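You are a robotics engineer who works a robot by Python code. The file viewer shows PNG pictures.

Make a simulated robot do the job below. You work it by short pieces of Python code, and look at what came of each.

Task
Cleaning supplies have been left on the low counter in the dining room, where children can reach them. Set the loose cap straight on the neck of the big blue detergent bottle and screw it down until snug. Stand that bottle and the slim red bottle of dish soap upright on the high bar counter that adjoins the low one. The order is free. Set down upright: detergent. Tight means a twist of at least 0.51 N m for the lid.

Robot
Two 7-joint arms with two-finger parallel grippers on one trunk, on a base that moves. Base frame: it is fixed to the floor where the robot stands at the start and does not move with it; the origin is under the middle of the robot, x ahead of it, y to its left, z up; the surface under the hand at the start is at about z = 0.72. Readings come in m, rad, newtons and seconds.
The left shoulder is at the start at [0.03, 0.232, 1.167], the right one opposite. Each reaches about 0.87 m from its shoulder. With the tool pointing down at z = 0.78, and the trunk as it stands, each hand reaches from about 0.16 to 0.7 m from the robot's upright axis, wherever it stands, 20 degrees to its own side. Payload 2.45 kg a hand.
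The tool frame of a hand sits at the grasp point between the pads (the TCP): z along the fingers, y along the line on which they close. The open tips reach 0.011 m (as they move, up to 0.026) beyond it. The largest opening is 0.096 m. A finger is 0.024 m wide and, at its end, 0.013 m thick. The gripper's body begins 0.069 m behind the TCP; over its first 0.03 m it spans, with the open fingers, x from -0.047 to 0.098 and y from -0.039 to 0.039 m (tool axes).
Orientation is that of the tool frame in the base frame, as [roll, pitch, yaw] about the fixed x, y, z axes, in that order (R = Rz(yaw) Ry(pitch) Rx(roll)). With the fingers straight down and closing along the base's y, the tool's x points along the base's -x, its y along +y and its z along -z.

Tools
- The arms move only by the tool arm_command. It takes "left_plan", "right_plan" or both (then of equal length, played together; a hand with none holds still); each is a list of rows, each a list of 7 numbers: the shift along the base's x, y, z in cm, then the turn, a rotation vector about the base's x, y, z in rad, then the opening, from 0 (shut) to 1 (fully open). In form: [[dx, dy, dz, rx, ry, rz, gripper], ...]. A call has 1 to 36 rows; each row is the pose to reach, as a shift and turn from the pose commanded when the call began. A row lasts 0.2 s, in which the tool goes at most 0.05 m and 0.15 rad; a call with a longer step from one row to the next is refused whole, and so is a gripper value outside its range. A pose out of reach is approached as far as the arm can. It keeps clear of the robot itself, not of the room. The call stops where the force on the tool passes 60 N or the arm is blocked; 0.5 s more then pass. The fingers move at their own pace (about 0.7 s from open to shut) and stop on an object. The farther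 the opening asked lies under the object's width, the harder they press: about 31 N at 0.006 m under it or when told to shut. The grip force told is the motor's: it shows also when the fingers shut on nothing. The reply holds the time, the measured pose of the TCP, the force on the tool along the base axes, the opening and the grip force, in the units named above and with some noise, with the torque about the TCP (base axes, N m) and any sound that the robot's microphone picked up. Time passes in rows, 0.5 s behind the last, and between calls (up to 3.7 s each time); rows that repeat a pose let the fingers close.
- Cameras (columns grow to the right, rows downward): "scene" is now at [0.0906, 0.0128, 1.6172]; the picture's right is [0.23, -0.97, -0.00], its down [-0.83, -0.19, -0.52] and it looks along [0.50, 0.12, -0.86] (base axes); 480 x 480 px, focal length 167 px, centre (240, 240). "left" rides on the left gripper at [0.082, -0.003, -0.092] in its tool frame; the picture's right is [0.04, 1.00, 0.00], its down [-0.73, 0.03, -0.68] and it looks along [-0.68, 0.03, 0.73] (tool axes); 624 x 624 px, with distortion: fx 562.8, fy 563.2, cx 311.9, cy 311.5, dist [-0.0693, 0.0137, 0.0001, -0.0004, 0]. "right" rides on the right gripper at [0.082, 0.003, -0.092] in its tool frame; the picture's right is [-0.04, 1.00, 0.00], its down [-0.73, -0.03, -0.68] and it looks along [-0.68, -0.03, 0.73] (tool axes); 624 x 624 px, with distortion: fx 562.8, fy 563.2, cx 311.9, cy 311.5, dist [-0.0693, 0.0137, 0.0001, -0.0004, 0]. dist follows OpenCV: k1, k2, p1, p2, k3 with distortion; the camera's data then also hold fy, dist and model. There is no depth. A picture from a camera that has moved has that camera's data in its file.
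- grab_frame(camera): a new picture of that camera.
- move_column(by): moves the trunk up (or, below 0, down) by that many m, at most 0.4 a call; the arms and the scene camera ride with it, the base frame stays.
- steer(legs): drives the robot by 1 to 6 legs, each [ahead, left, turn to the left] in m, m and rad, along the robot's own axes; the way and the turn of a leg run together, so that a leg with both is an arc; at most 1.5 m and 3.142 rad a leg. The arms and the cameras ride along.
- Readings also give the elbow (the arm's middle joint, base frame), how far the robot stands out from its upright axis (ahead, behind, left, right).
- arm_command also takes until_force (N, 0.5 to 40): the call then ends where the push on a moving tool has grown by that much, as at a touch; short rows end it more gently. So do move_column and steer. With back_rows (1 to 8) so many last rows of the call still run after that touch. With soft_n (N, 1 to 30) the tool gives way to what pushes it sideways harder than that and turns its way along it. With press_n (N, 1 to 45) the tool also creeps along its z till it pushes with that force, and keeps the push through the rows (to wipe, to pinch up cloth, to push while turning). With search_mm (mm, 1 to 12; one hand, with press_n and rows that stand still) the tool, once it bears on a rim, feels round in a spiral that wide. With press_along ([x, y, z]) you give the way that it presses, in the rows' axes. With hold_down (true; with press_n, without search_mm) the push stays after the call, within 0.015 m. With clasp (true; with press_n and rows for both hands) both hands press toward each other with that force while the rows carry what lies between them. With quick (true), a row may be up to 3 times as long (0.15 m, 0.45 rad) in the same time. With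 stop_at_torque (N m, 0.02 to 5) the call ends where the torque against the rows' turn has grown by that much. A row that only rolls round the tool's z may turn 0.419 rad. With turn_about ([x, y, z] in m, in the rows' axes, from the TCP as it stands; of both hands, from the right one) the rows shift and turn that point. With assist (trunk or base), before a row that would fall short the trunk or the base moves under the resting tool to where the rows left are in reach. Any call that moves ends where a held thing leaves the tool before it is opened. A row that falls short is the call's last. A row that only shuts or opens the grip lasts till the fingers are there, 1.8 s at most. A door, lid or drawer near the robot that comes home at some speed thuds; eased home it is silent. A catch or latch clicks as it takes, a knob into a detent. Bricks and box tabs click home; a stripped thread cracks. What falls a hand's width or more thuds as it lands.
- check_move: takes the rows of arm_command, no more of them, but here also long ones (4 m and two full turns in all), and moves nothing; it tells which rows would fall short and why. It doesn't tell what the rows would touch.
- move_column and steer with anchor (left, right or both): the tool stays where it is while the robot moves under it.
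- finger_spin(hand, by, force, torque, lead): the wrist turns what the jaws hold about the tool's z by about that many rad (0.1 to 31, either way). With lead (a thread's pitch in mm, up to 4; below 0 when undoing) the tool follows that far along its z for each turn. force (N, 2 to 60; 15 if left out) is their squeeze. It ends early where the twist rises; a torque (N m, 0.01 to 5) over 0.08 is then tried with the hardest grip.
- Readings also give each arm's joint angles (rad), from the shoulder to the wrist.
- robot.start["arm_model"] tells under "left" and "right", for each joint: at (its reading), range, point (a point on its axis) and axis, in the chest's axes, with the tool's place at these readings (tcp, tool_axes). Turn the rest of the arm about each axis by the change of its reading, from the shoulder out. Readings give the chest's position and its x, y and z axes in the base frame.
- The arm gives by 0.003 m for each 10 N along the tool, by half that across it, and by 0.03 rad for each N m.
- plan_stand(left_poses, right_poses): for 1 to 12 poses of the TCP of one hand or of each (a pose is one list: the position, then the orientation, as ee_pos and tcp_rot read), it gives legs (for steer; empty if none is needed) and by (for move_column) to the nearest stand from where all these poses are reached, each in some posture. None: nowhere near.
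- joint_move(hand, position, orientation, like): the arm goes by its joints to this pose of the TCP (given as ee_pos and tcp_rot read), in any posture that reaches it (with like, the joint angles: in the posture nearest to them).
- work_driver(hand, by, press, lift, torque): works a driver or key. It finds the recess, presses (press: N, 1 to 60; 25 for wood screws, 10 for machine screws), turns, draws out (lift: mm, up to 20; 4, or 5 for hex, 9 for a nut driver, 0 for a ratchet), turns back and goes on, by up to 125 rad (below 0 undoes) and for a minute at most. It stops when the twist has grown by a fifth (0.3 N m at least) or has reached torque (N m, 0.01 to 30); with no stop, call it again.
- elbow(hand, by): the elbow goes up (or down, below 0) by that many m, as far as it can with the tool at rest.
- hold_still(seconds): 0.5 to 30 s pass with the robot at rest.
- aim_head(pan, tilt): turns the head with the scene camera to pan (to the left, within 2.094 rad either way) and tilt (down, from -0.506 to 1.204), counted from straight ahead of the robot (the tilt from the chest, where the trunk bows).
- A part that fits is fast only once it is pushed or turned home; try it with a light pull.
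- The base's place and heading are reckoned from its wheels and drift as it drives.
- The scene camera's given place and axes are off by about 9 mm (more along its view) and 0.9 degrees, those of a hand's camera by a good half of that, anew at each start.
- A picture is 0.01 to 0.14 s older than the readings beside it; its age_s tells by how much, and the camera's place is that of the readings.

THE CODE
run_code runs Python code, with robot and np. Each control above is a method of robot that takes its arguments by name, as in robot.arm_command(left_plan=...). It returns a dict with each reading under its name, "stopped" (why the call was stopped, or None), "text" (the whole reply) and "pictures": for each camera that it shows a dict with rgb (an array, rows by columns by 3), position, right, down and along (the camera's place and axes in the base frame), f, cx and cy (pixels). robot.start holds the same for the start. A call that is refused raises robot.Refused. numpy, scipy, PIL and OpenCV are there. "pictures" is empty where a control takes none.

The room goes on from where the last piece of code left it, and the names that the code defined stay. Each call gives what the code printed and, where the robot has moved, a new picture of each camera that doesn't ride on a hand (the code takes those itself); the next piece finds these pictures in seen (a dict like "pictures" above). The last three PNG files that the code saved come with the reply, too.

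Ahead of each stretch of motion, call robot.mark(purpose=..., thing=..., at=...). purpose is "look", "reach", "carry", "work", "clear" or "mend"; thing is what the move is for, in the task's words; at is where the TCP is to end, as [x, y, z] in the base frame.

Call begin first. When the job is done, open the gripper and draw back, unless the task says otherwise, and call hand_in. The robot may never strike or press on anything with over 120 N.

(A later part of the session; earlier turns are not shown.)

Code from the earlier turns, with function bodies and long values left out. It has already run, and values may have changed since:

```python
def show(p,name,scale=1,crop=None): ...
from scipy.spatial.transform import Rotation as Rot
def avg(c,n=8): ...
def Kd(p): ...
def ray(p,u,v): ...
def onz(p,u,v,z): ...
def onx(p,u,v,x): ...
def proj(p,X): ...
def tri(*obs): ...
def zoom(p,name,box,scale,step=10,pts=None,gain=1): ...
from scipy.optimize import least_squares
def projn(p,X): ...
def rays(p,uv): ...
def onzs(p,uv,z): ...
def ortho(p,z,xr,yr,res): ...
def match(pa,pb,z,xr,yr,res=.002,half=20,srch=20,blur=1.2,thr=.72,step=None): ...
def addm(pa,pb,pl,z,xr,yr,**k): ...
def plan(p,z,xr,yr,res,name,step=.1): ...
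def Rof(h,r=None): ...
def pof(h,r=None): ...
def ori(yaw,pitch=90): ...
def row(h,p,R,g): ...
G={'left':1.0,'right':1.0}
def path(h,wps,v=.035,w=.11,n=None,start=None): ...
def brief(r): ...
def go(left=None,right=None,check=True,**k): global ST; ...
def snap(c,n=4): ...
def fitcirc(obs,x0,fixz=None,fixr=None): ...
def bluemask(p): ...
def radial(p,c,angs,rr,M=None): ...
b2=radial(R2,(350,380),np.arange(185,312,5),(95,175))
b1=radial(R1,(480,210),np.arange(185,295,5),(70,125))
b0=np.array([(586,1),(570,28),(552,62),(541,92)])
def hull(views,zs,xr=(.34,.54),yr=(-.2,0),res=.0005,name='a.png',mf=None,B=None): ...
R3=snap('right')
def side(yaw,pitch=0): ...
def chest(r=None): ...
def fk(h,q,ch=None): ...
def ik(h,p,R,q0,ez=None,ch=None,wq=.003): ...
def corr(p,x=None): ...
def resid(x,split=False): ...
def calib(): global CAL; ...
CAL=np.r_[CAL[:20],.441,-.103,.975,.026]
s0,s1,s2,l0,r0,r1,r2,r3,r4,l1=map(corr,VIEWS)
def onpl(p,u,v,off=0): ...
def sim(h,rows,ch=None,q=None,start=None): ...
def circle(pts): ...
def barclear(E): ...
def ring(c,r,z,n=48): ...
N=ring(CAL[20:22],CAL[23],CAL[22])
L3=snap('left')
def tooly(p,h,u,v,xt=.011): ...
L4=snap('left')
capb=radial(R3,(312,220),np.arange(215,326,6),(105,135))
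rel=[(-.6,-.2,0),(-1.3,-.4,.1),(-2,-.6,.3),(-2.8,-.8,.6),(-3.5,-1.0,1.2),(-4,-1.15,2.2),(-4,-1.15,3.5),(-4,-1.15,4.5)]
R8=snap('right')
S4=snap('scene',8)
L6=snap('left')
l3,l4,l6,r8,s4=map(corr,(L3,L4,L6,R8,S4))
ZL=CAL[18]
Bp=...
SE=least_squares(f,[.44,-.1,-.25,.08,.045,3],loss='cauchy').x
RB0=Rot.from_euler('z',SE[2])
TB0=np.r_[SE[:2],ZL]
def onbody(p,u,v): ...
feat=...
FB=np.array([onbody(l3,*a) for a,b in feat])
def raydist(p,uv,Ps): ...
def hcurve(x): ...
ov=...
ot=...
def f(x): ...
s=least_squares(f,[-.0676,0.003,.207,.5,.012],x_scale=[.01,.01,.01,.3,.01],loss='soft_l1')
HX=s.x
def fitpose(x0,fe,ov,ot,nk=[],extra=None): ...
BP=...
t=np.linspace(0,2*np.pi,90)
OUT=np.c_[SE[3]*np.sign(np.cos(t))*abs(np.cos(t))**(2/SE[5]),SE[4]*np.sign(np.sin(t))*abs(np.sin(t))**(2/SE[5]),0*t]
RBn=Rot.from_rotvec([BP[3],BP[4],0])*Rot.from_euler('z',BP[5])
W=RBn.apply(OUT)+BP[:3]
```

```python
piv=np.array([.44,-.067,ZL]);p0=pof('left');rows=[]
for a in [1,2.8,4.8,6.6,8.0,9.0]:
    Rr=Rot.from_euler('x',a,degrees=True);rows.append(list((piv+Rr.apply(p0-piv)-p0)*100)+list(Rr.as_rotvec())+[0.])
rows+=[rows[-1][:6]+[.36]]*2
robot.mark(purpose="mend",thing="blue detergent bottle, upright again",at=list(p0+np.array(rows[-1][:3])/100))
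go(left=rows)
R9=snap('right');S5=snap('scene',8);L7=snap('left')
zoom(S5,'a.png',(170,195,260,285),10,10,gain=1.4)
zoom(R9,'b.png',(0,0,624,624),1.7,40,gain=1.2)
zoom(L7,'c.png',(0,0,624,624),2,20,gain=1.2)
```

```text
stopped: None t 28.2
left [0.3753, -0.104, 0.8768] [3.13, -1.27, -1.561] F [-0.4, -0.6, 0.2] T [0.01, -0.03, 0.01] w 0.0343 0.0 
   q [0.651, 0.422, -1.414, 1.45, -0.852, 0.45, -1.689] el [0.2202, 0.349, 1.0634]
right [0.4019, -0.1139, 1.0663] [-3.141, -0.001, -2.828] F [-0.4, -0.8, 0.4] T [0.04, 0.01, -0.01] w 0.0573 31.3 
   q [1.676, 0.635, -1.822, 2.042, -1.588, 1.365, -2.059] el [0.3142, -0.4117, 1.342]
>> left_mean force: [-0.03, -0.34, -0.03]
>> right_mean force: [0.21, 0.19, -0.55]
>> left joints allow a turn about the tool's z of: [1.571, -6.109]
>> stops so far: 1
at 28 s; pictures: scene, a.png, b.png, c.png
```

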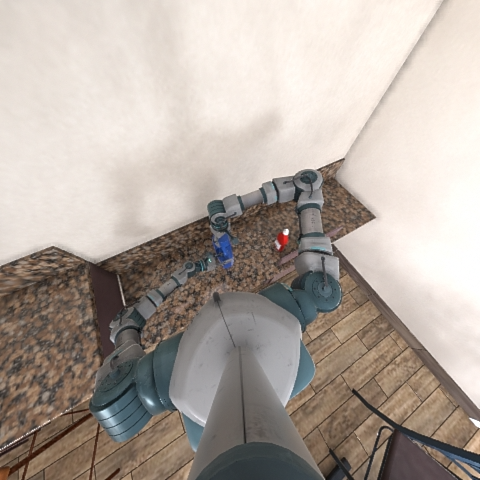

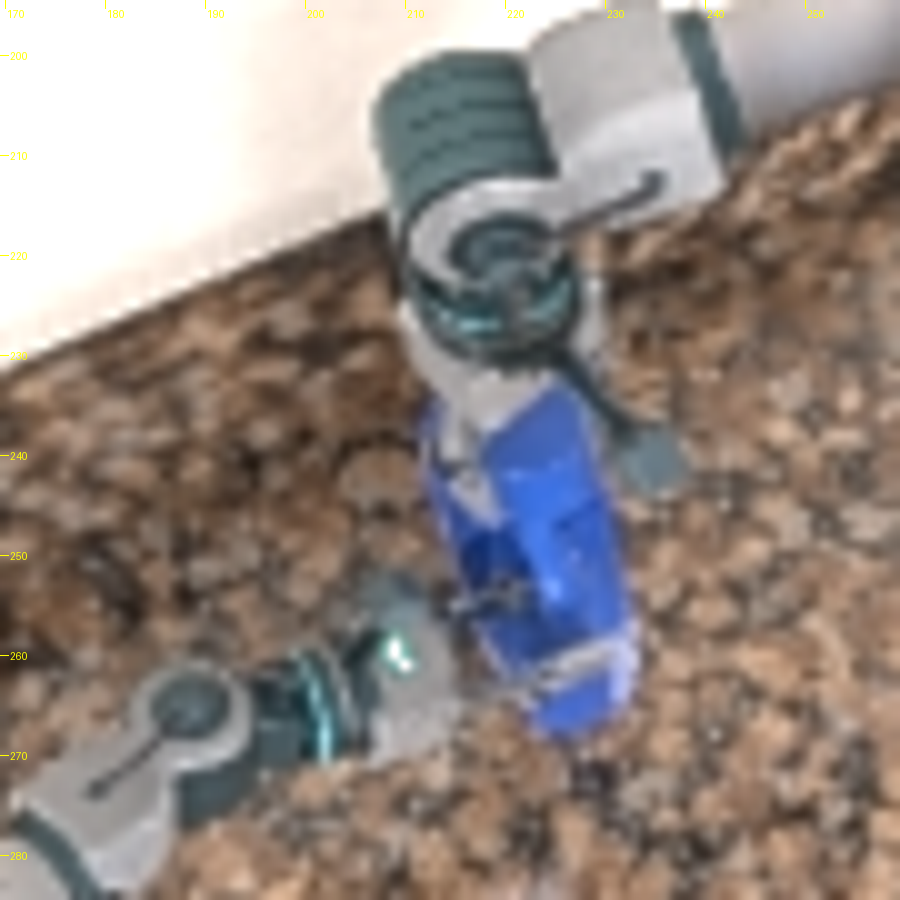

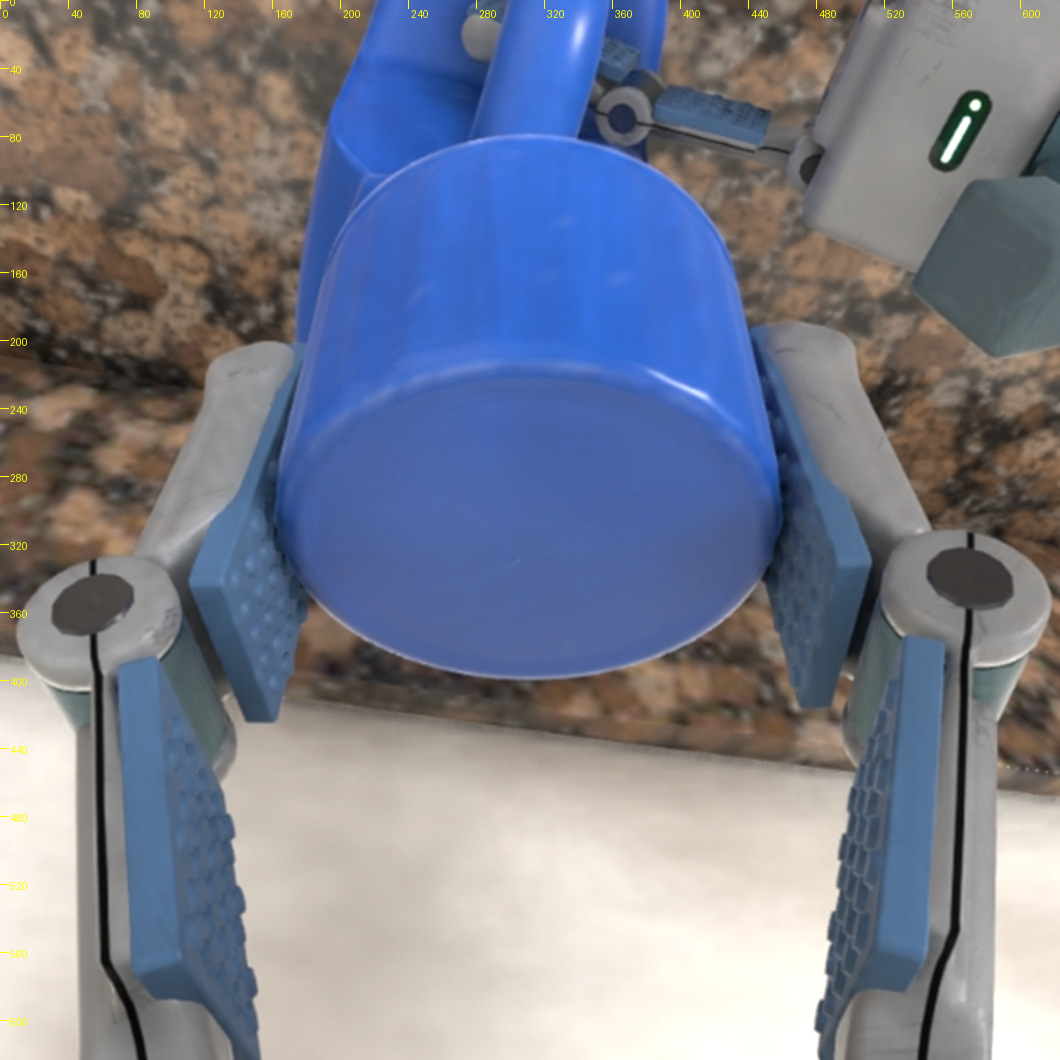

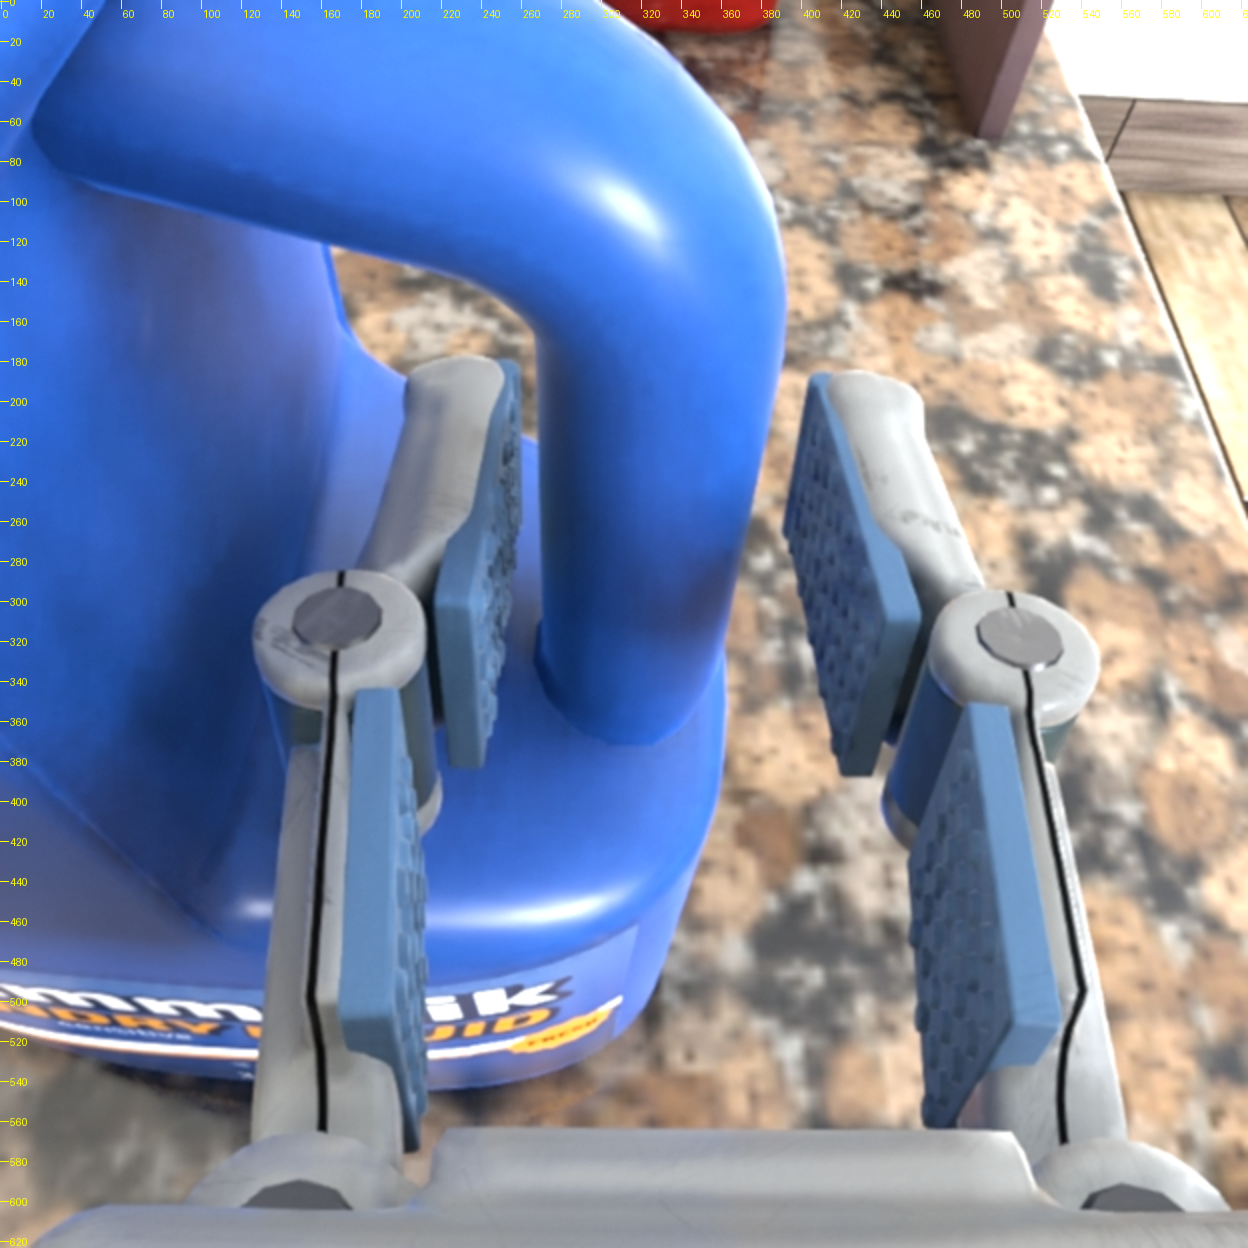

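```python
l7,r9=corr(L7),corr(R9)
def fitflat(x0,fe,ov,ot):
    def f(x):
        R=Rot.from_euler('z',x[2]);T=np.r_[x[:2],ZL];a,b=[R.apply(c)+T for c in hcurve(HX)]
        return np.concatenate([(projn(p,R.apply(X)+T)-uv).ravel()/3 for p,X,uv in fe]+[(raydist(p,uv,a)-HX[4])*1000 for p,uv in ov]+[(raydist(p,uv,b)-HX[4])*1000 for p,uv in ot])
    s=least_squares(f,x0,loss='soft_l1',x_scale=.01);print(s.x[:2],np.degrees(s.x[2]),s.fun.round(1));return s.x
BF=fitflat([.447,-.11,0],[(l7,FB[[0,1,2,3,5,6]],np.array([(318.5,461),(310,497),(280,516),(240,492),(95,518),(32,511)]))],[(l7,[(269,200),(270,280),(388,190),(372,270)])],[(l7,[(60,94),(120,108),(200,130),(303,2)]),(r9,[(291,30),(279,72),(352,35),(342,75)])])
# cap pose in the tool frame
def intool(p,h):
    q=corr(p);Ri=Rof(h,p['st']).inv();q=dict(q);q['position']=Ri.apply(q['position']-pof(h,p['st']))
    for k in('right','down','along'):q[k]=Ri.apply(q[k])
    return q
CT=intool(R9,'right');print(CT['position'],CT['along'])
def refine(p,c,uv,d=7,M=None):
    o=[]
    for u,v in uv:
        r=np.hypot(u-c[0],v-c[1]);o.append(radial(p,c,[np.degrees(np.arctan2(v-c[1],u-c[0]))],(r-d,r+d),M)[0])
    return np.array(o)
t3=refine(R3,(312,300),[(190,360),(203,375),(218,387),(235,397),(252,404),(270,408.5),(290,411),(312,413)]);t3=np.r_[t3,[(352,409),(390,395.5)],refine(R3,(312,300),[(405,386),(420,374),(432,361)])]
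t9=refine(R9,(310,300),[(185,352),(200,367),(218,379),(240,389),(270,396),(310,399),(345,396),(375,388),(400,377),(420,363),(437,346)])
b9=np.array([(200,134),(210,120),(222,109),(245,93.5),(265,85),(290,79.5),(312,78.3),(340,81),(368,89),(392,101.5),(410,117),(420,130)],float)
def circ3(x,z,r):
    t=np.linspace(0,2*np.pi,1440);return Rot.from_rotvec([x[3],x[4],0]).apply(np.c_[r*np.cos(t),r*np.sin(t),0*t+z])+x[:3]
def sd(uv,x,z,r):
    Ri=Rot.from_rotvec([x[3],x[4],0]).inv();o=Ri.apply(CT['position']-x[:3]);d=Ri.apply(rays(CT,uv));X=o+d*((z-o[2])/d[:,2:]);return (np.hypot(X[:,0],X[:,1])-r)*1000
s=least_squares(lambda y:np.r_[sd(capb,np.r_[y[:2],0,0,0],y[2],.029),sd(t3,np.r_[y[:2],0,0,0],y[3],.0283)],[0,0,.032,-.006],x_scale=.01);CM=s.x;print('before',CM,s.fun.std())
s=least_squares(lambda x:np.r_[sd(b9,x,CM[2],.029),sd(t9,x,CM[3],.0283)],np.zeros(5),x_scale=.01);CP=s.x;print('now',CP[:3],np.degrees(CP[3:]),s.fun.std())
zoom(R9,'a.png',(140,60,480,420),3,20,pts=projn(CT,np.r_[circ3(CP,CM[2],.029)[::20],circ3(CP,CM[3],.0283)[::20]]))
x0=np.r_[CM[:2],0,0,0];zoom(R3,'b.png',(140,60,480,420),3,20,pts=projn(CT,np.r_[circ3(x0,CM[2],.029)[::20],circ3(x0,CM[3],.0283)[::20]]))
```

```text
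[ 0.4455 -0.1146] -3.4944297735713516 [-0.5 -0.9 -0.2 -0.8  0.2 -0.4 -0.4  1.3 -0.4  0.1  0.3  0.1 -0.   0.2
 -0.8 -0.1  0.2 -0.2 -0.4 -0.8  0.  -0.  -0.8  0.2]
[ 0.077   0.0044 -0.0851] [-0.6784 -0.0291  0.7341]
before [ 0.0003  0.0013  0.0321 -0.0057] 0.2627712997725489
now [ 0.0043  0.0003 -0.0015] [-2.2951  5.3565] 0.2740921389156184
at 28 s; pictures: a.png, b.png
```

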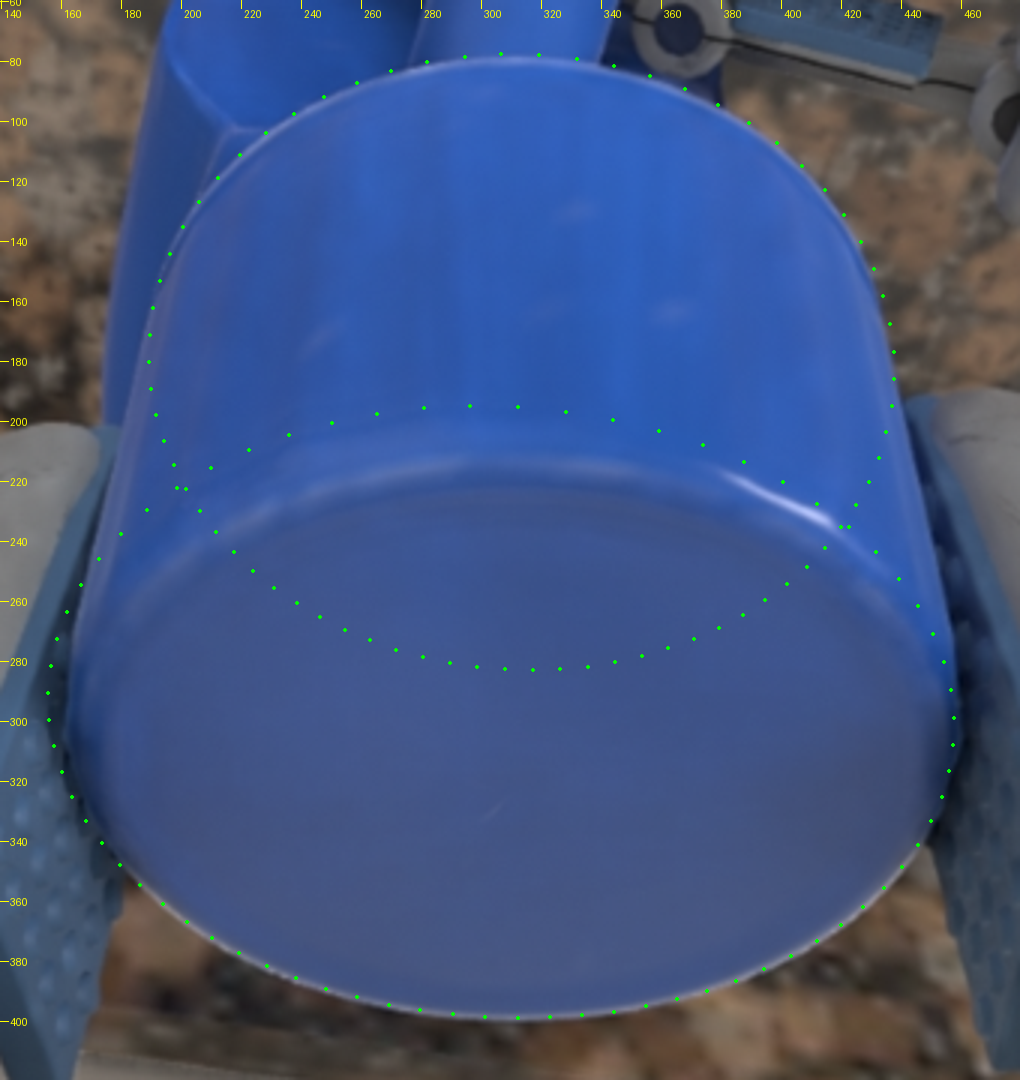

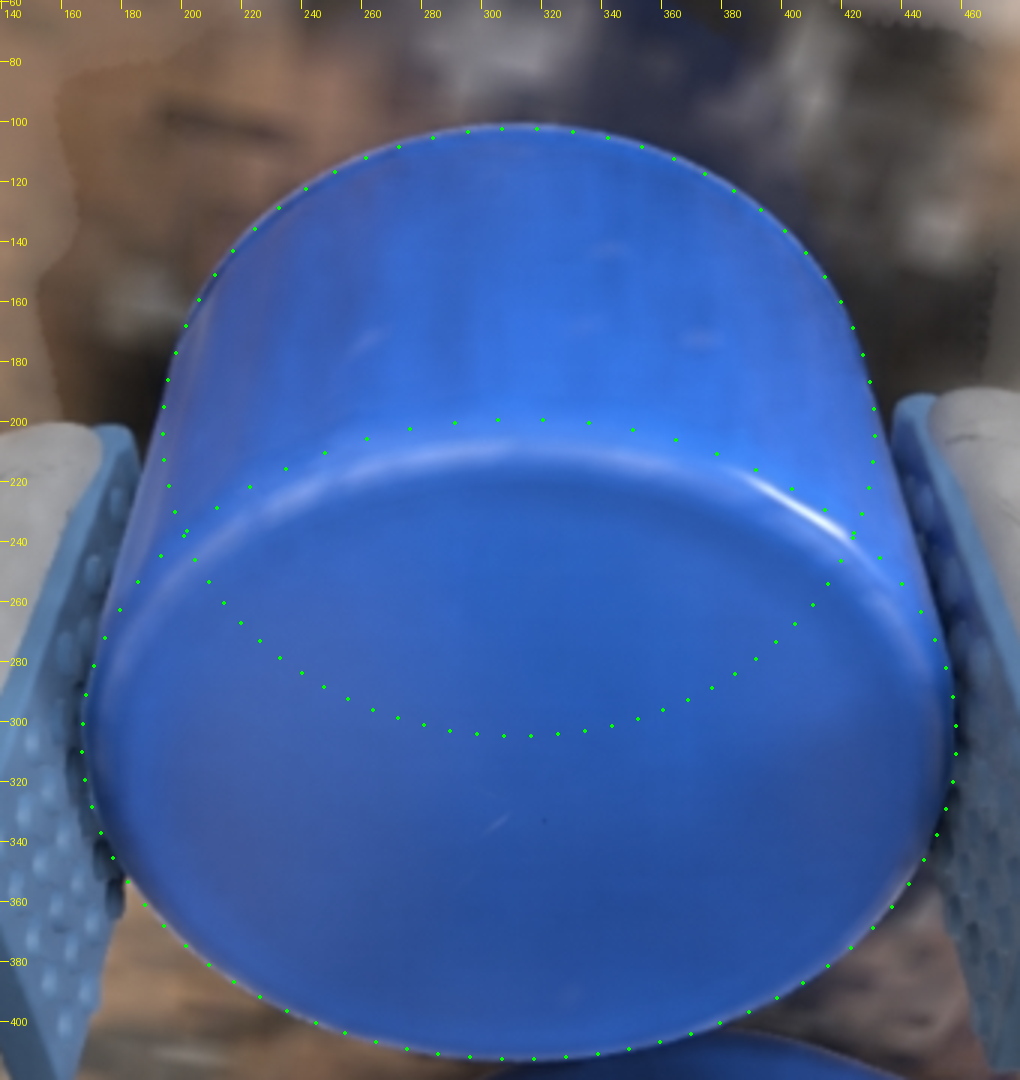

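```python
def oncap(u,v,z=None):
    o=CT['position']-np.r_[CM[:2],0];d=rays(CT,[(u,v)])[0]
    if z is not None:return o+d*(z-o[2])/d[2]
    a=d[:2]@d[:2];b=o[:2]@d[:2];c=o[:2]@o[:2]-.0288**2;return o+d*(-b-np.sqrt(b*b-a*c))/a
Xc=np.array([oncap(305.5,333.7,CM[3]-.001),oncap(261,173),oncap(372.5,172.5),oncap(342,143)]);uc=np.array([(303.5,330),(246.5,171),(363,163.5),(330.5,129.5)])
hl=oncap(305,208.5,CM[3])
def f(y):
    x=np.array([y[0],y[4],y[1],0,y[2]]);Ry=Rot.from_rotvec([0,y[2],0])
    w=lambda x:np.ptp(projn(CT,circ3(x,CM[3],.0283))[:,0])
    return np.r_[(projn(CT,(Ry*Rot.from_euler('z',y[3])).apply(Xc)+x[:3])-uc).ravel(),(sd(b9[2:-2],x,CM[2],.029)-.25)*2,sd(t9,x,CM[3],.0283)*2,projn(CT,Ry.apply(hl)+x[:3])[1]-213.5,w(x)-w(x0)-5.5]
s=least_squares(f,[0,0,.1,0,.001],x_scale=.01);print(s.x,np.degrees(s.x[2:4]),s.fun.round(1));CP=np.array([s.x[0],s.x[4],s.x[1],0,s.x[2]])
zoom(R9,'a.png',(140,60,480,420),2.5,20,pts=projn(CT,np.r_[circ3(CP,CM[2],.029)[::20],circ3(CP,CM[3],.0283)[::20]]))
hc=Rot.from_euler('z',BF[2]).apply([HX[0],HX[1],0])+np.r_[BF[:2],.881];print('handle',hc)
tgt=hc+[.0008,.002,0]
pl=path('left',[(tgt,side(-90,3),.36)],w=.07);pl+=[pl[-1][:6]+[0.]]*2
robot.mark(purpose="mend",thing="handle of the blue detergent bottle",at=list(tgt))
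go(left=pl)
L8=snap('left');R10=snap('right')
zoom(L8,'b.png',(0,0,624,624),2,20,gain=1.2);zoom(R10,'c.png',(140,0,460,160),3.5,20,gain=1.2)
```

```text
[ 0.0031 -0.001   0.1188 -0.0663  0.001 ] [ 6.8091 -3.8005] [ 0.8 -0.5 -0.8  1.2  0.5  0.3  0.6  0.7  0.   0.3  0.5  0.5  0.4  0.5
  0.6  0.8  0.  -0.7 -1.2  1.  -0.6 -0.1  2.1  0.9 -0.2  1.3 -0.7 -1.4
  1.8]
handle [ 0.3776 -0.1116  0.881 ]
stopped: None t 30.3
left [0.3792, -0.1112, 0.8816] [-3.035, -1.521, -1.673] F [-2.2, 0.6, 0.1] T [0.11, 0.04, -0.02] w 0.0233 30.7 
   q [0.452, 0.312, -1.136, 1.265, -0.689, 0.726, -2.026] el [0.1784, 0.3107, 1.0219]
right [0.4017, -0.114, 1.0663] [-3.141, -0.001, -2.828] F [0.8, 0.4, 0.1] T [-0.02, 0.04, -0.01] w 0.0573 30.9 
   q [1.674, 0.635, -1.822, 2.04, -1.587, 1.363, -2.059] el [0.3138, -0.4094, 1.3407]
>> left_mean force: [-1.92, -0.11, -0.22]
>> right_mean force: [-0.21, 0.02, -0.11]
>> left joints allow a turn about the tool's z of: [1.222, -6.109]
>> stops so far: 1
at 30 s; pictures: scene, a.png, b.png, c.png
```

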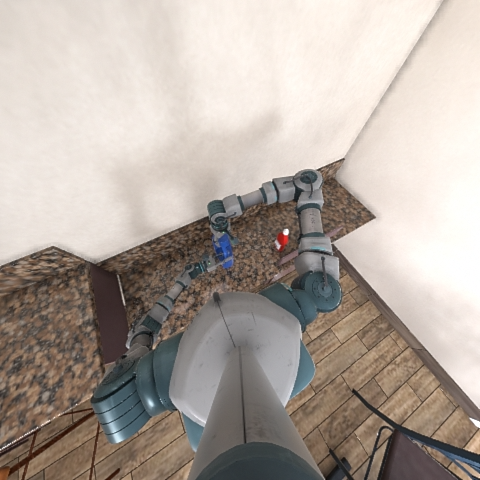

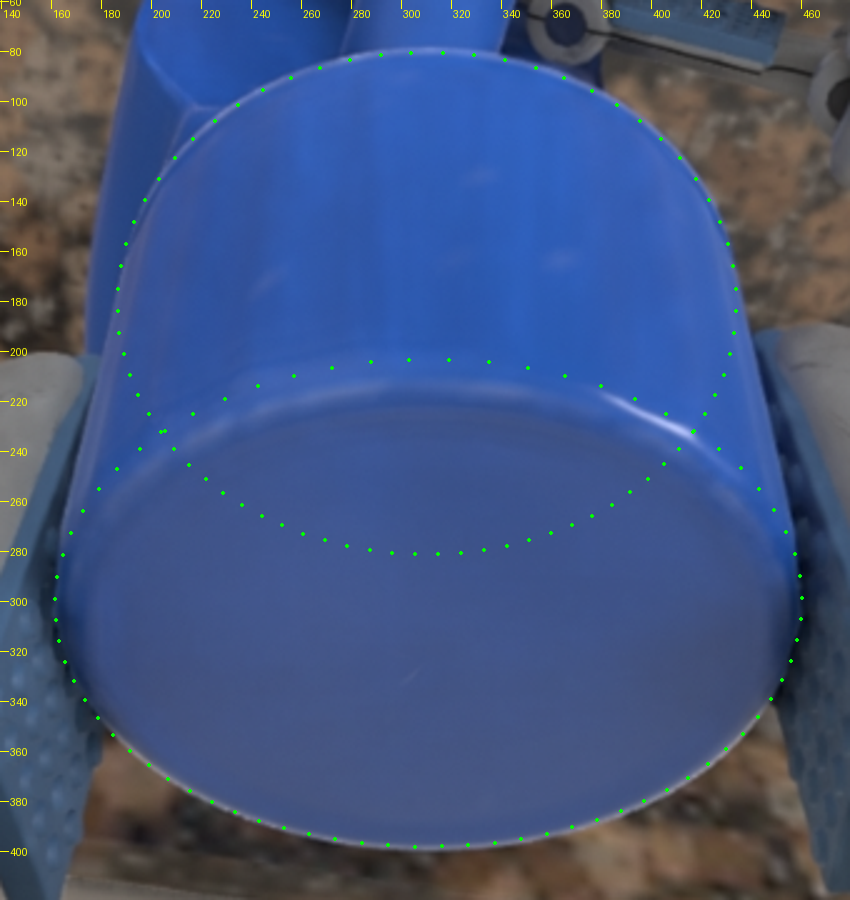

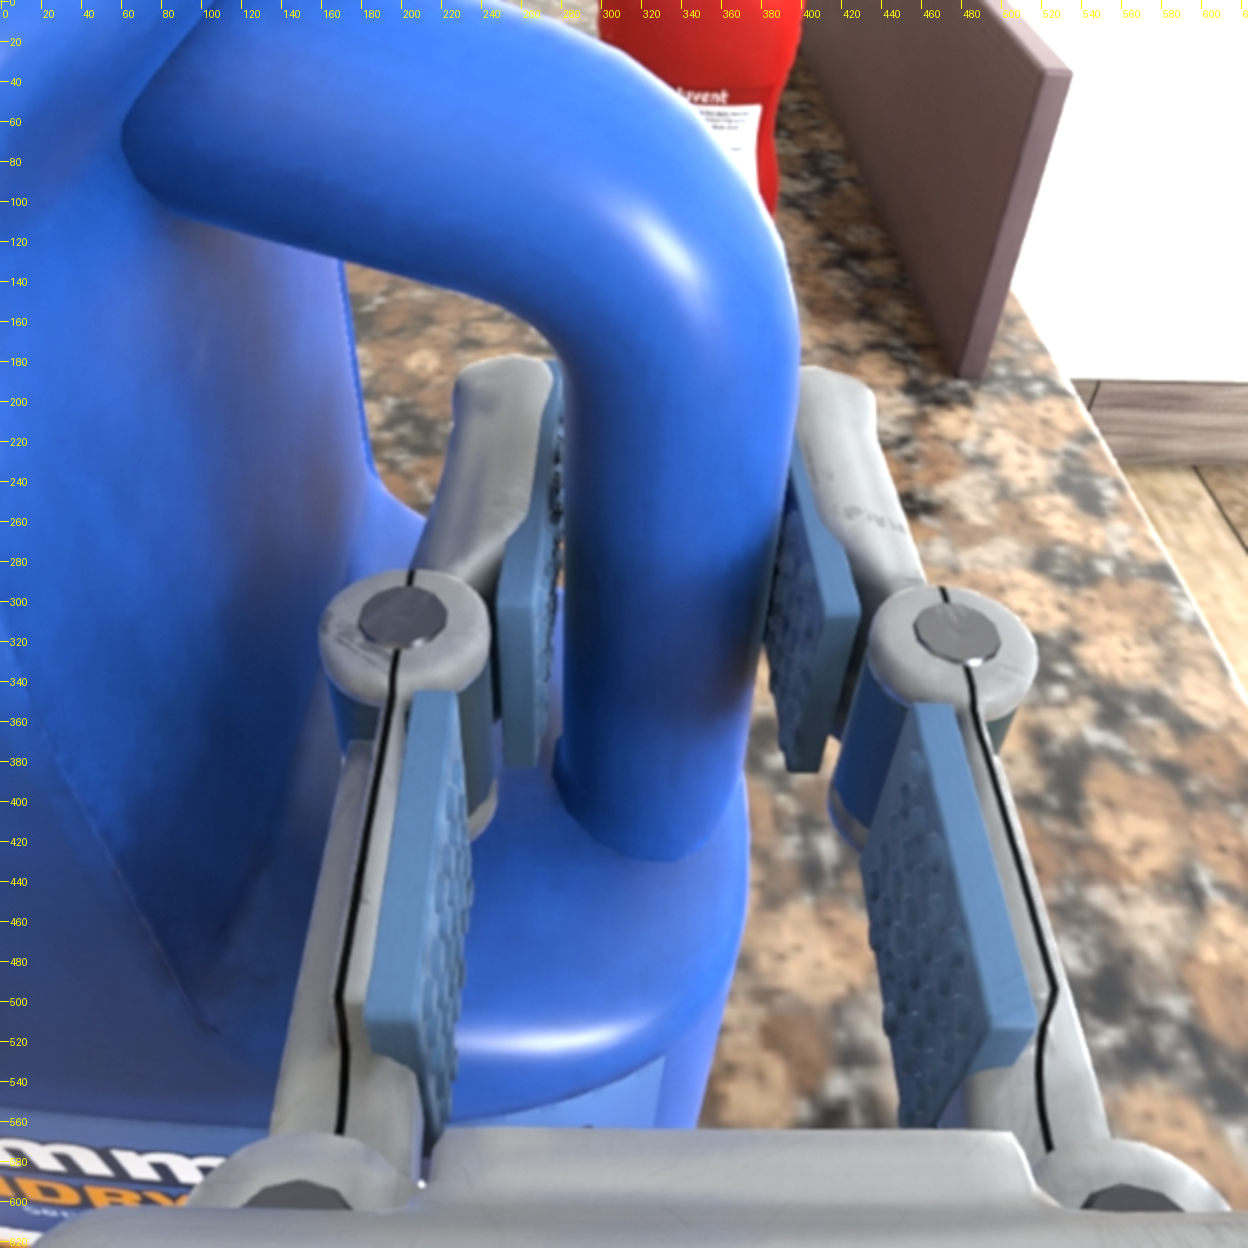

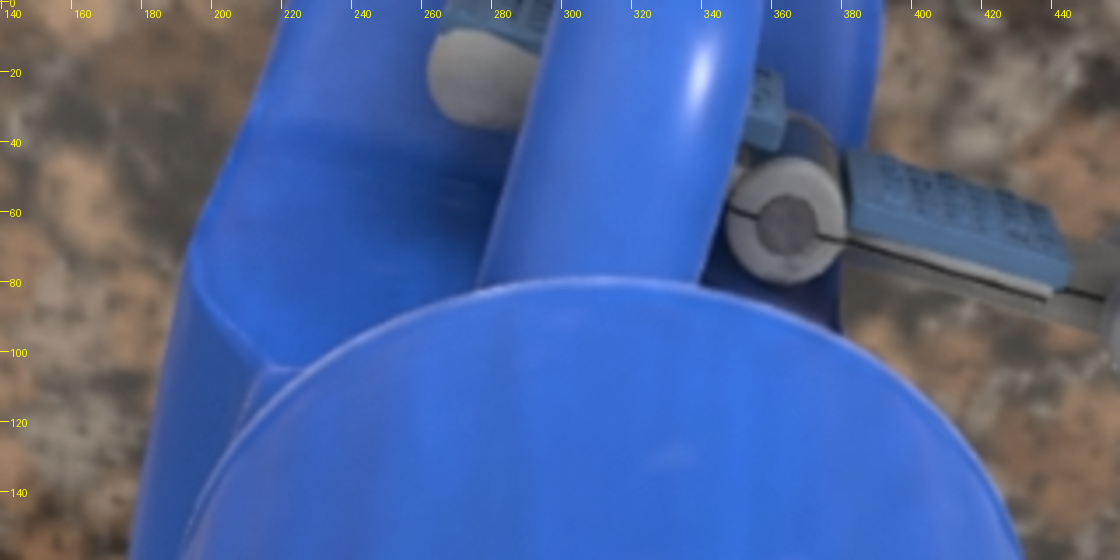

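```python
RC=ori(18)*Rot.from_rotvec([0,-CP[4],0])
CB=Rot.from_rotvec([0,CP[4],0]).apply([0,0,CM[2]])+CP[:3]
NK=np.array([.4465,-.1143])
robot.mark(purpose="carry",thing="loose cap to the neck of the blue detergent bottle",at=[0.449,-0.114,1.01])
go(right=path('right',[(np.r_[NK,1.026]-RC.apply(CB),RC,.45)],v=.015,w=.06))
R11=snap('right');zoom(R11,'a.png',(190,0,440,130),5,10,gain=1.3,pts=projn(corr(R11),ring(NK,CAL[23],CAL[22])))
print('cap bottom',pof('right')+Rof('right').apply(CB))
```

```text
stopped: None t 31.7
left [0.3795, -0.1112, 0.8816] [-3.04, -1.521, -1.67] F [-2.5, -0.3, 0.4] T [-0.28, 0.2, 0.08] w 0.0233 31.0 
   q [0.452, 0.312, -1.136, 1.262, -0.688, 0.728, -2.028] el [0.1761, 0.3118, 1.0211]
right [0.4505, -0.1132, 1.056] [3.14, 0.123, -2.825] F [0.6, -0.1, 0.0] T [0.02, 0.03, -0.02] w 0.0573 30.8 
   q [1.648, 0.637, -1.822, 1.955, -1.703, 1.288, -2.117] el [0.3127, -0.4111, 1.3311]
>> right joints allow a turn about the tool's z of: [5.236, -0.873]
>> stops so far: 1
cap bottom [ 0.4472 -0.1131  1.0246]
at 32 s; pictures: scene, a.png
```

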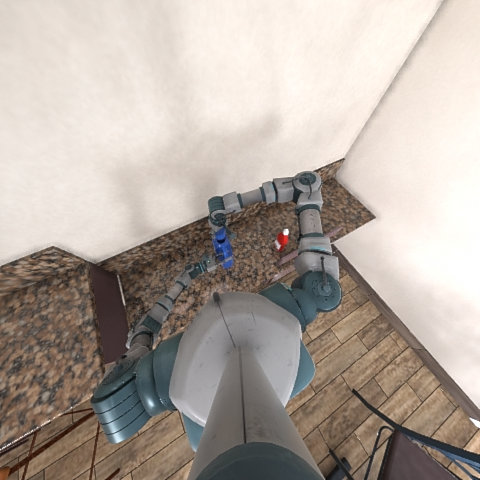

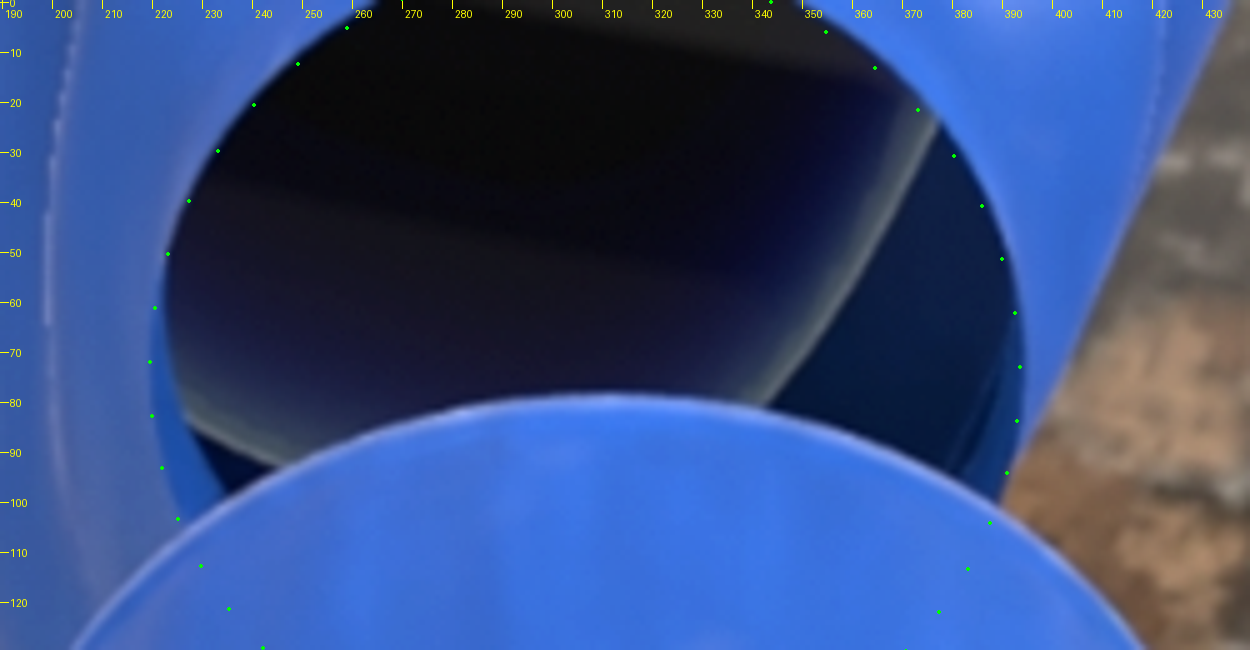

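```python
n11=[(265,0),(250,10.5),(239,21),(228,38),(222.5,53),(348,0),(364,10),(377,23),(388,41),(393.5,60),(394.5,76)]
nk=fitcirc([(R11,n11)],[.446,-.114,.973,.026],fixz=CAL[22]);print(nk);NK=nk[0][:2]
cb=pof('right')+Rof('right').apply(CB);dxy=(NK-cb[:2])*100;print(dxy)
rows=[[dxy[0],dxy[1],-.4*i,0,0,0,.45] for i in range(1,15)]
go(right=rows,until_force=4)
R12=snap('right');zoom(R12,'a.png',(140,0,480,420),2.6,20,gain=1.2,pts=np.r_[projn(corr(R12),ring(NK,CAL[23],CAL[22])),projn(CT,np.r_[circ3(CP,CM[2],.029)[::40],circ3(CP,CM[3],.0283)[::40]])])
print('cap bottom',pof('right')+Rof('right').apply(CB))
```

```text
(array([ 0.446 , -0.1142,  0.9731,  0.026 ]), 0.12139780028704746)
[-0.1206 -0.1046]
stopped: None t 35.0
left [0.3797, -0.1109, 0.8816] [-3.055, -1.523, -1.651] F [-1.1, 0.3, 0.1] T [-0.28, -0.28, -0.03] w 0.0233 31.0 
   q [0.454, 0.312, -1.138, 1.262, -0.682, 0.726, -2.03] el [0.1782, 0.3119, 1.0204]
right [0.45, -0.116, 1.0] [-3.138, 0.124, -2.826] F [2.2, 1.2, 2.4] T [-0.18, -0.01, 0.05] w 0.0573 30.9 
   q [1.566, 0.614, -1.89, 1.918, -1.808, 1.21, -2.096] el [0.3179, -0.4073, 1.3059]
>> right joints allow a turn about the tool's z of: [5.236, -0.873]
>> stops so far: 1
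cap bottom [ 0.4468 -0.1161  0.9685]
at 35 s; pictures: scene, a.png
```

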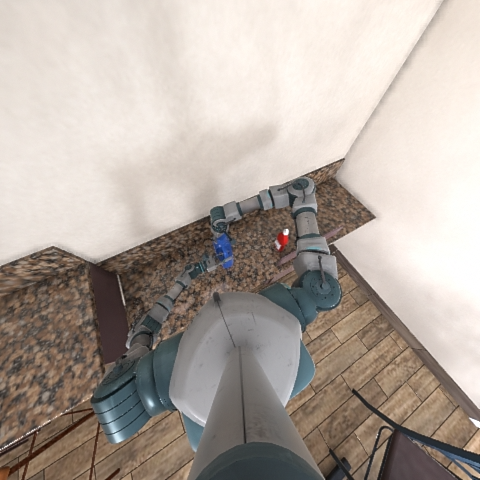

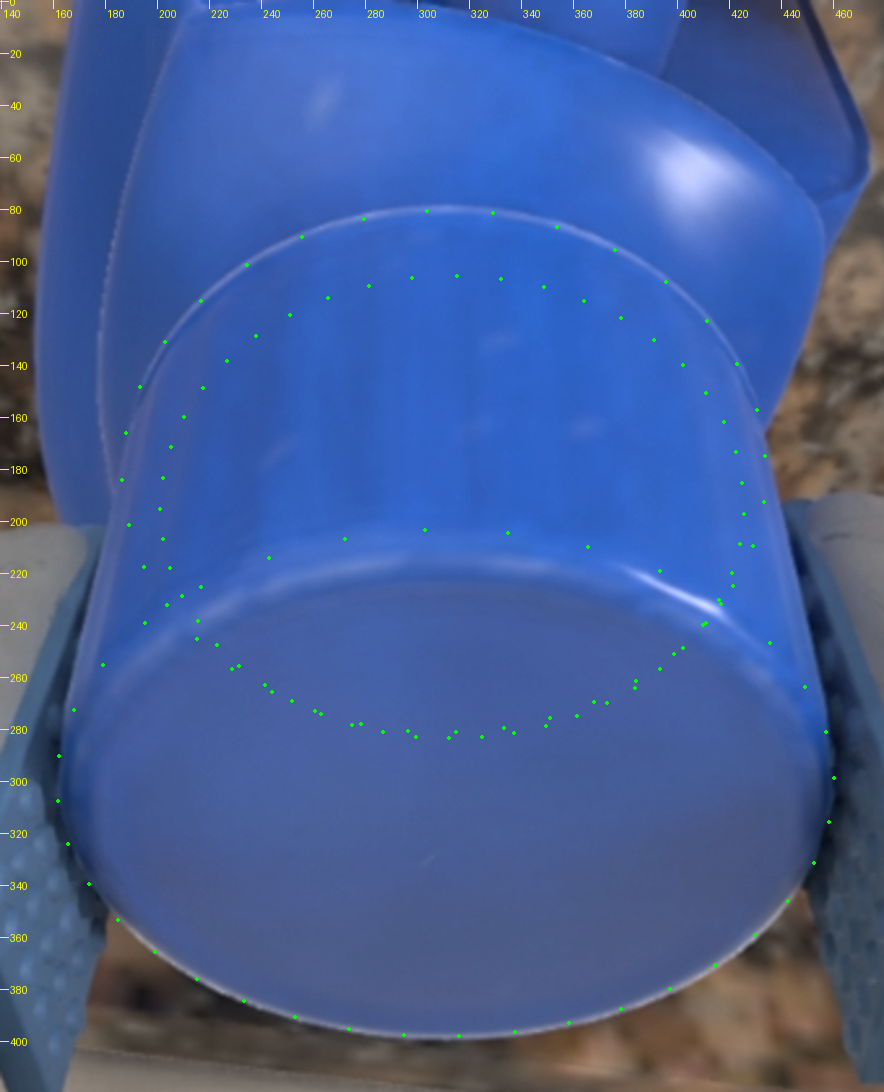

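```python
rows=[[0,.07,-.15*i,0,0,0,.45] for i in range(1,9)]
go(right=rows,until_force=5)
R13=snap('right');zoom(R13,'a.png',(140,0,480,420),2.6,20,gain=1.2,pts=projn(CT,np.r_[circ3(CP,CM[2],.029)[::40],circ3(CP,CM[3],.0283)[::40]]))
print('cap bottom',pof('right')+Rof('right').apply(CB))
```

```text
stopped: stopped in row 3 (right hand): the force on the tool changed by as much as was asked; the commanded pose now lies on the row's line, as far along as the tool got t 36.2
left [0.3797, -0.1109, 0.8816] [-3.051, -1.519, -1.655] F [-1.6, -0.6, 1.0] T [0.21, 0.12, 0.19] w 0.0233 30.4 
   q [0.454, 0.314, -1.14, 1.265, -0.684, 0.723, -2.028] el [0.1817, 0.3116, 1.0235]
right [0.4499, -0.1159, 1.0] [-3.137, 0.124, -2.824] F [3.5, 0.3, 1.6] T [-0.07, 0.0, 0.03] w 0.0573 30.5 
   q [1.566, 0.613, -1.888, 1.918, -1.81, 1.21, -2.096] el [0.3199, -0.4093, 1.3071]
>> right joints allow a turn about the tool's z of: [5.236, -0.873]
>> stops so far: 1
>> stopped in row 3 (right hand): the force on the tool changed by as much as was asked; the commanded pose now lies on the row's line, as far along as the tool got
cap bottom [ 0.4467 -0.116   0.9685]
at 36 s; pictures: scene, a.png
```

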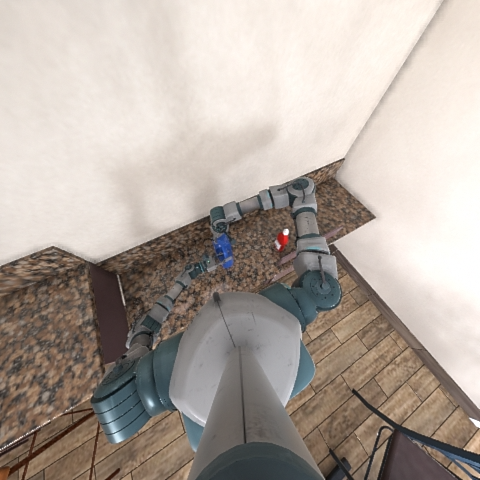

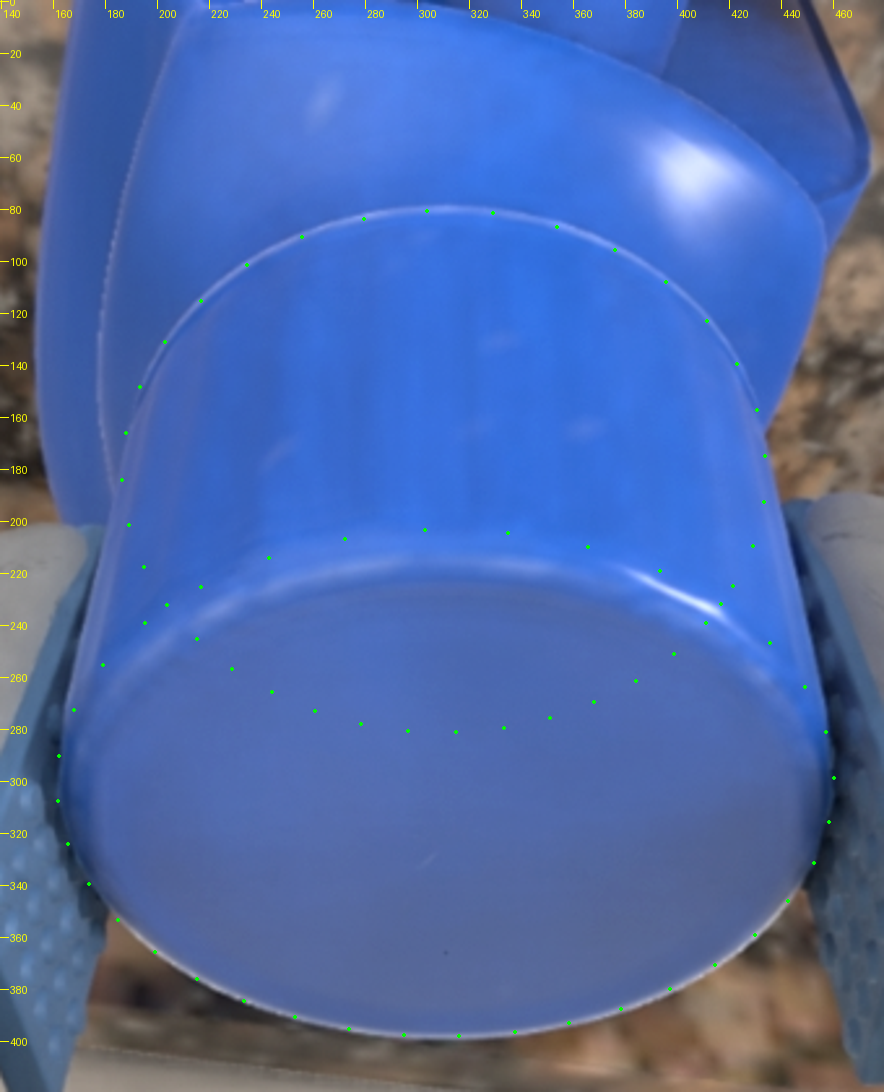

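```python
tgt=np.array([.4463,-.1148,1.0])
robot.mark(purpose="reach",thing="cap on the blue detergent bottle",at=list(tgt))
G['right']=.75
pl=[[0,0,0,0,0,0,.75]]+path('right',[(tgt,ori(45),.75)],w=.12)
pl+=[pl[-1][:6]+[.45]]*2
go(right=pl)
R14=snap('right');zoom(R14,'a.png',(140,0,480,420),2.6,20,gain=1.2,pts=projn(CT,np.r_[circ3(x0,CM[2],.029)[::40],circ3(x0,CM[3],.0283)[::40]]))
```

```text
stopped: None t 39.0
left [0.3797, -0.1107, 0.8816] [-3.037, -1.525, -1.667] F [-1.9, 2.7, 0.4] T [-0.35, -0.05, 0.05] w 0.0233 30.9 
   q [0.45, 0.314, -1.136, 1.265, -0.682, 0.724, -2.033] el [0.1788, 0.3113, 1.0211]
right [0.447, -0.1143, 1.0021] [-3.138, -0.001, -2.358] F [4.4, -4.7, 3.3] T [-0.02, -0.07, 0.07] w 0.0567 30.8 
   q [1.576, 0.567, -1.892, 1.831, -1.662, 1.264, -2.648] el [0.3263, -0.3932, 1.3101]
>> left_mean force: [-1.98, 1.64, 0.13]
>> right_mean force: [3.65, -3.48, 3.09]
>> right joints allow a turn about the tool's z of: [5.585, -0.349]
>> stops so far: 1
at 39 s; pictures: scene, a.png
```

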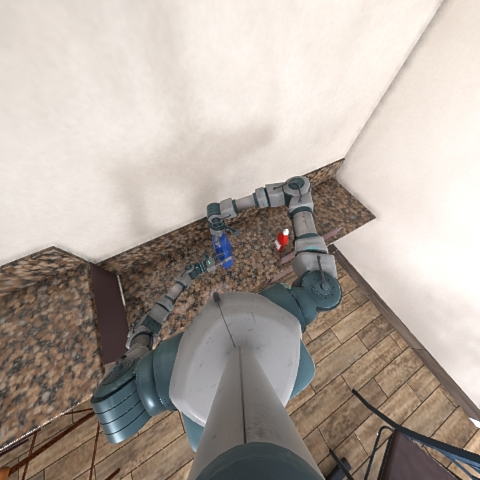

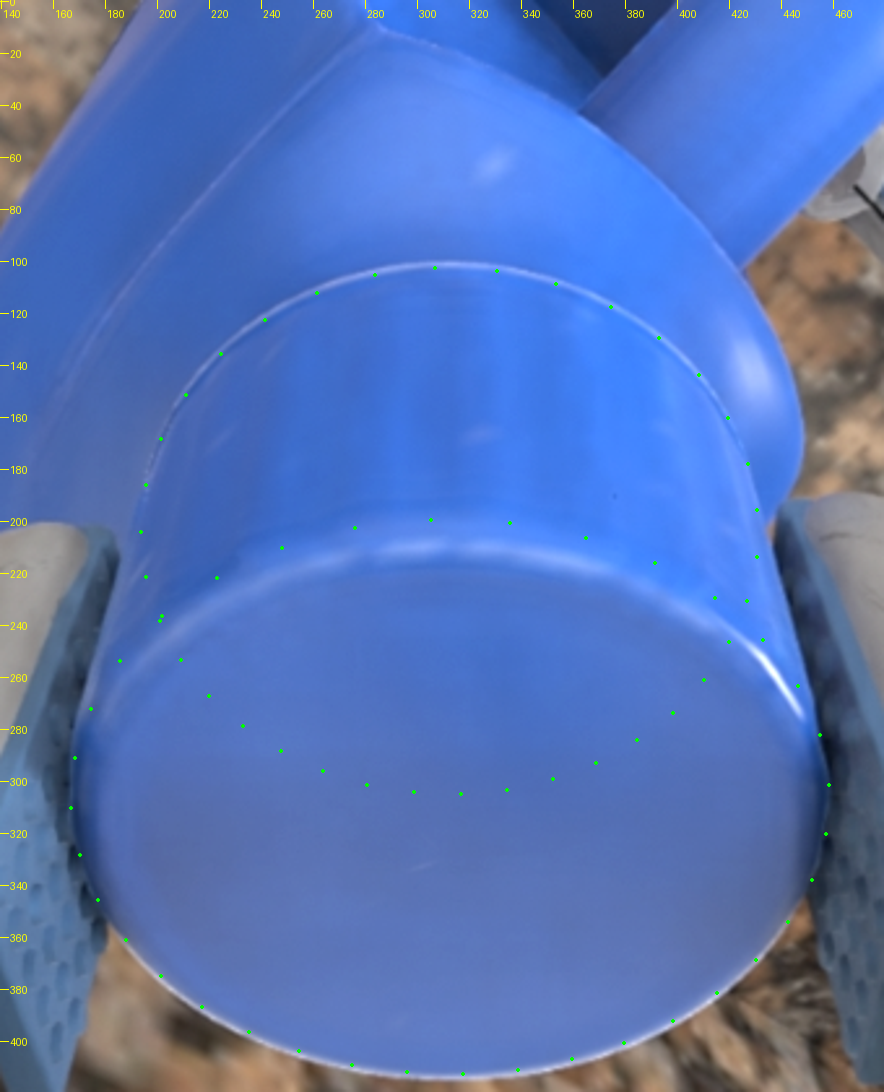

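```python
robot.mark(purpose="work",thing="cap of the blue detergent bottle",at=[.4465,-.115,.997])
angs=np.r_[.1,np.arange(.3,5.31,.2)]
go(right=[[.05,-.05,0,0,0,-float(a),.45] for a in angs],press_n=8,stop_at_torque=.35)
R15=snap('right');zoom(R15,'a.png',(0,0,624,624),1.7,40,gain=1.2,pts=projn(CT,np.r_[circ3(x0,CM[2],.029)[::40],circ3(x0,CM[3],.0283)[::40]]))
L9=snap('left');zoom(L9,'b.png',(0,0,624,624),1.3,40,gain=1.2)
```

```text
stopped: stopped in row 25 (right hand): the torque grew by the amount asked; the commanded pose is now the measured one t 44.3
left [0.3798, -0.1124, 0.8832] [-3.05, -1.52, -1.65] F [2.0, -4.3, 0.1] T [0.14, 0.03, 0.37] w 0.0233 30.2 
   q [0.449, 0.314, -1.138, 1.272, -0.686, 0.71, -2.03] el [0.1783, 0.3111, 1.0231]
right [0.4457, -0.1151, 0.9985] [3.138, 0.0, -0.547] F [-1.2, 1.6, -0.6] T [-0.08, -0.04, -0.67] w 0.0567 31.3 
   q [1.34, 0.602, -1.6, 1.831, -1.803, 1.468, 1.791] el [0.3135, -0.401, 1.2483]
>> right joints allow a turn about the tool's z of: [1.222, -4.712]
>> stops so far: 1
>> stopped in row 25 (right hand): the torque grew by the amount asked; the commanded pose is now the measured one
at 44 s; pictures: scene, a.png, b.png
```

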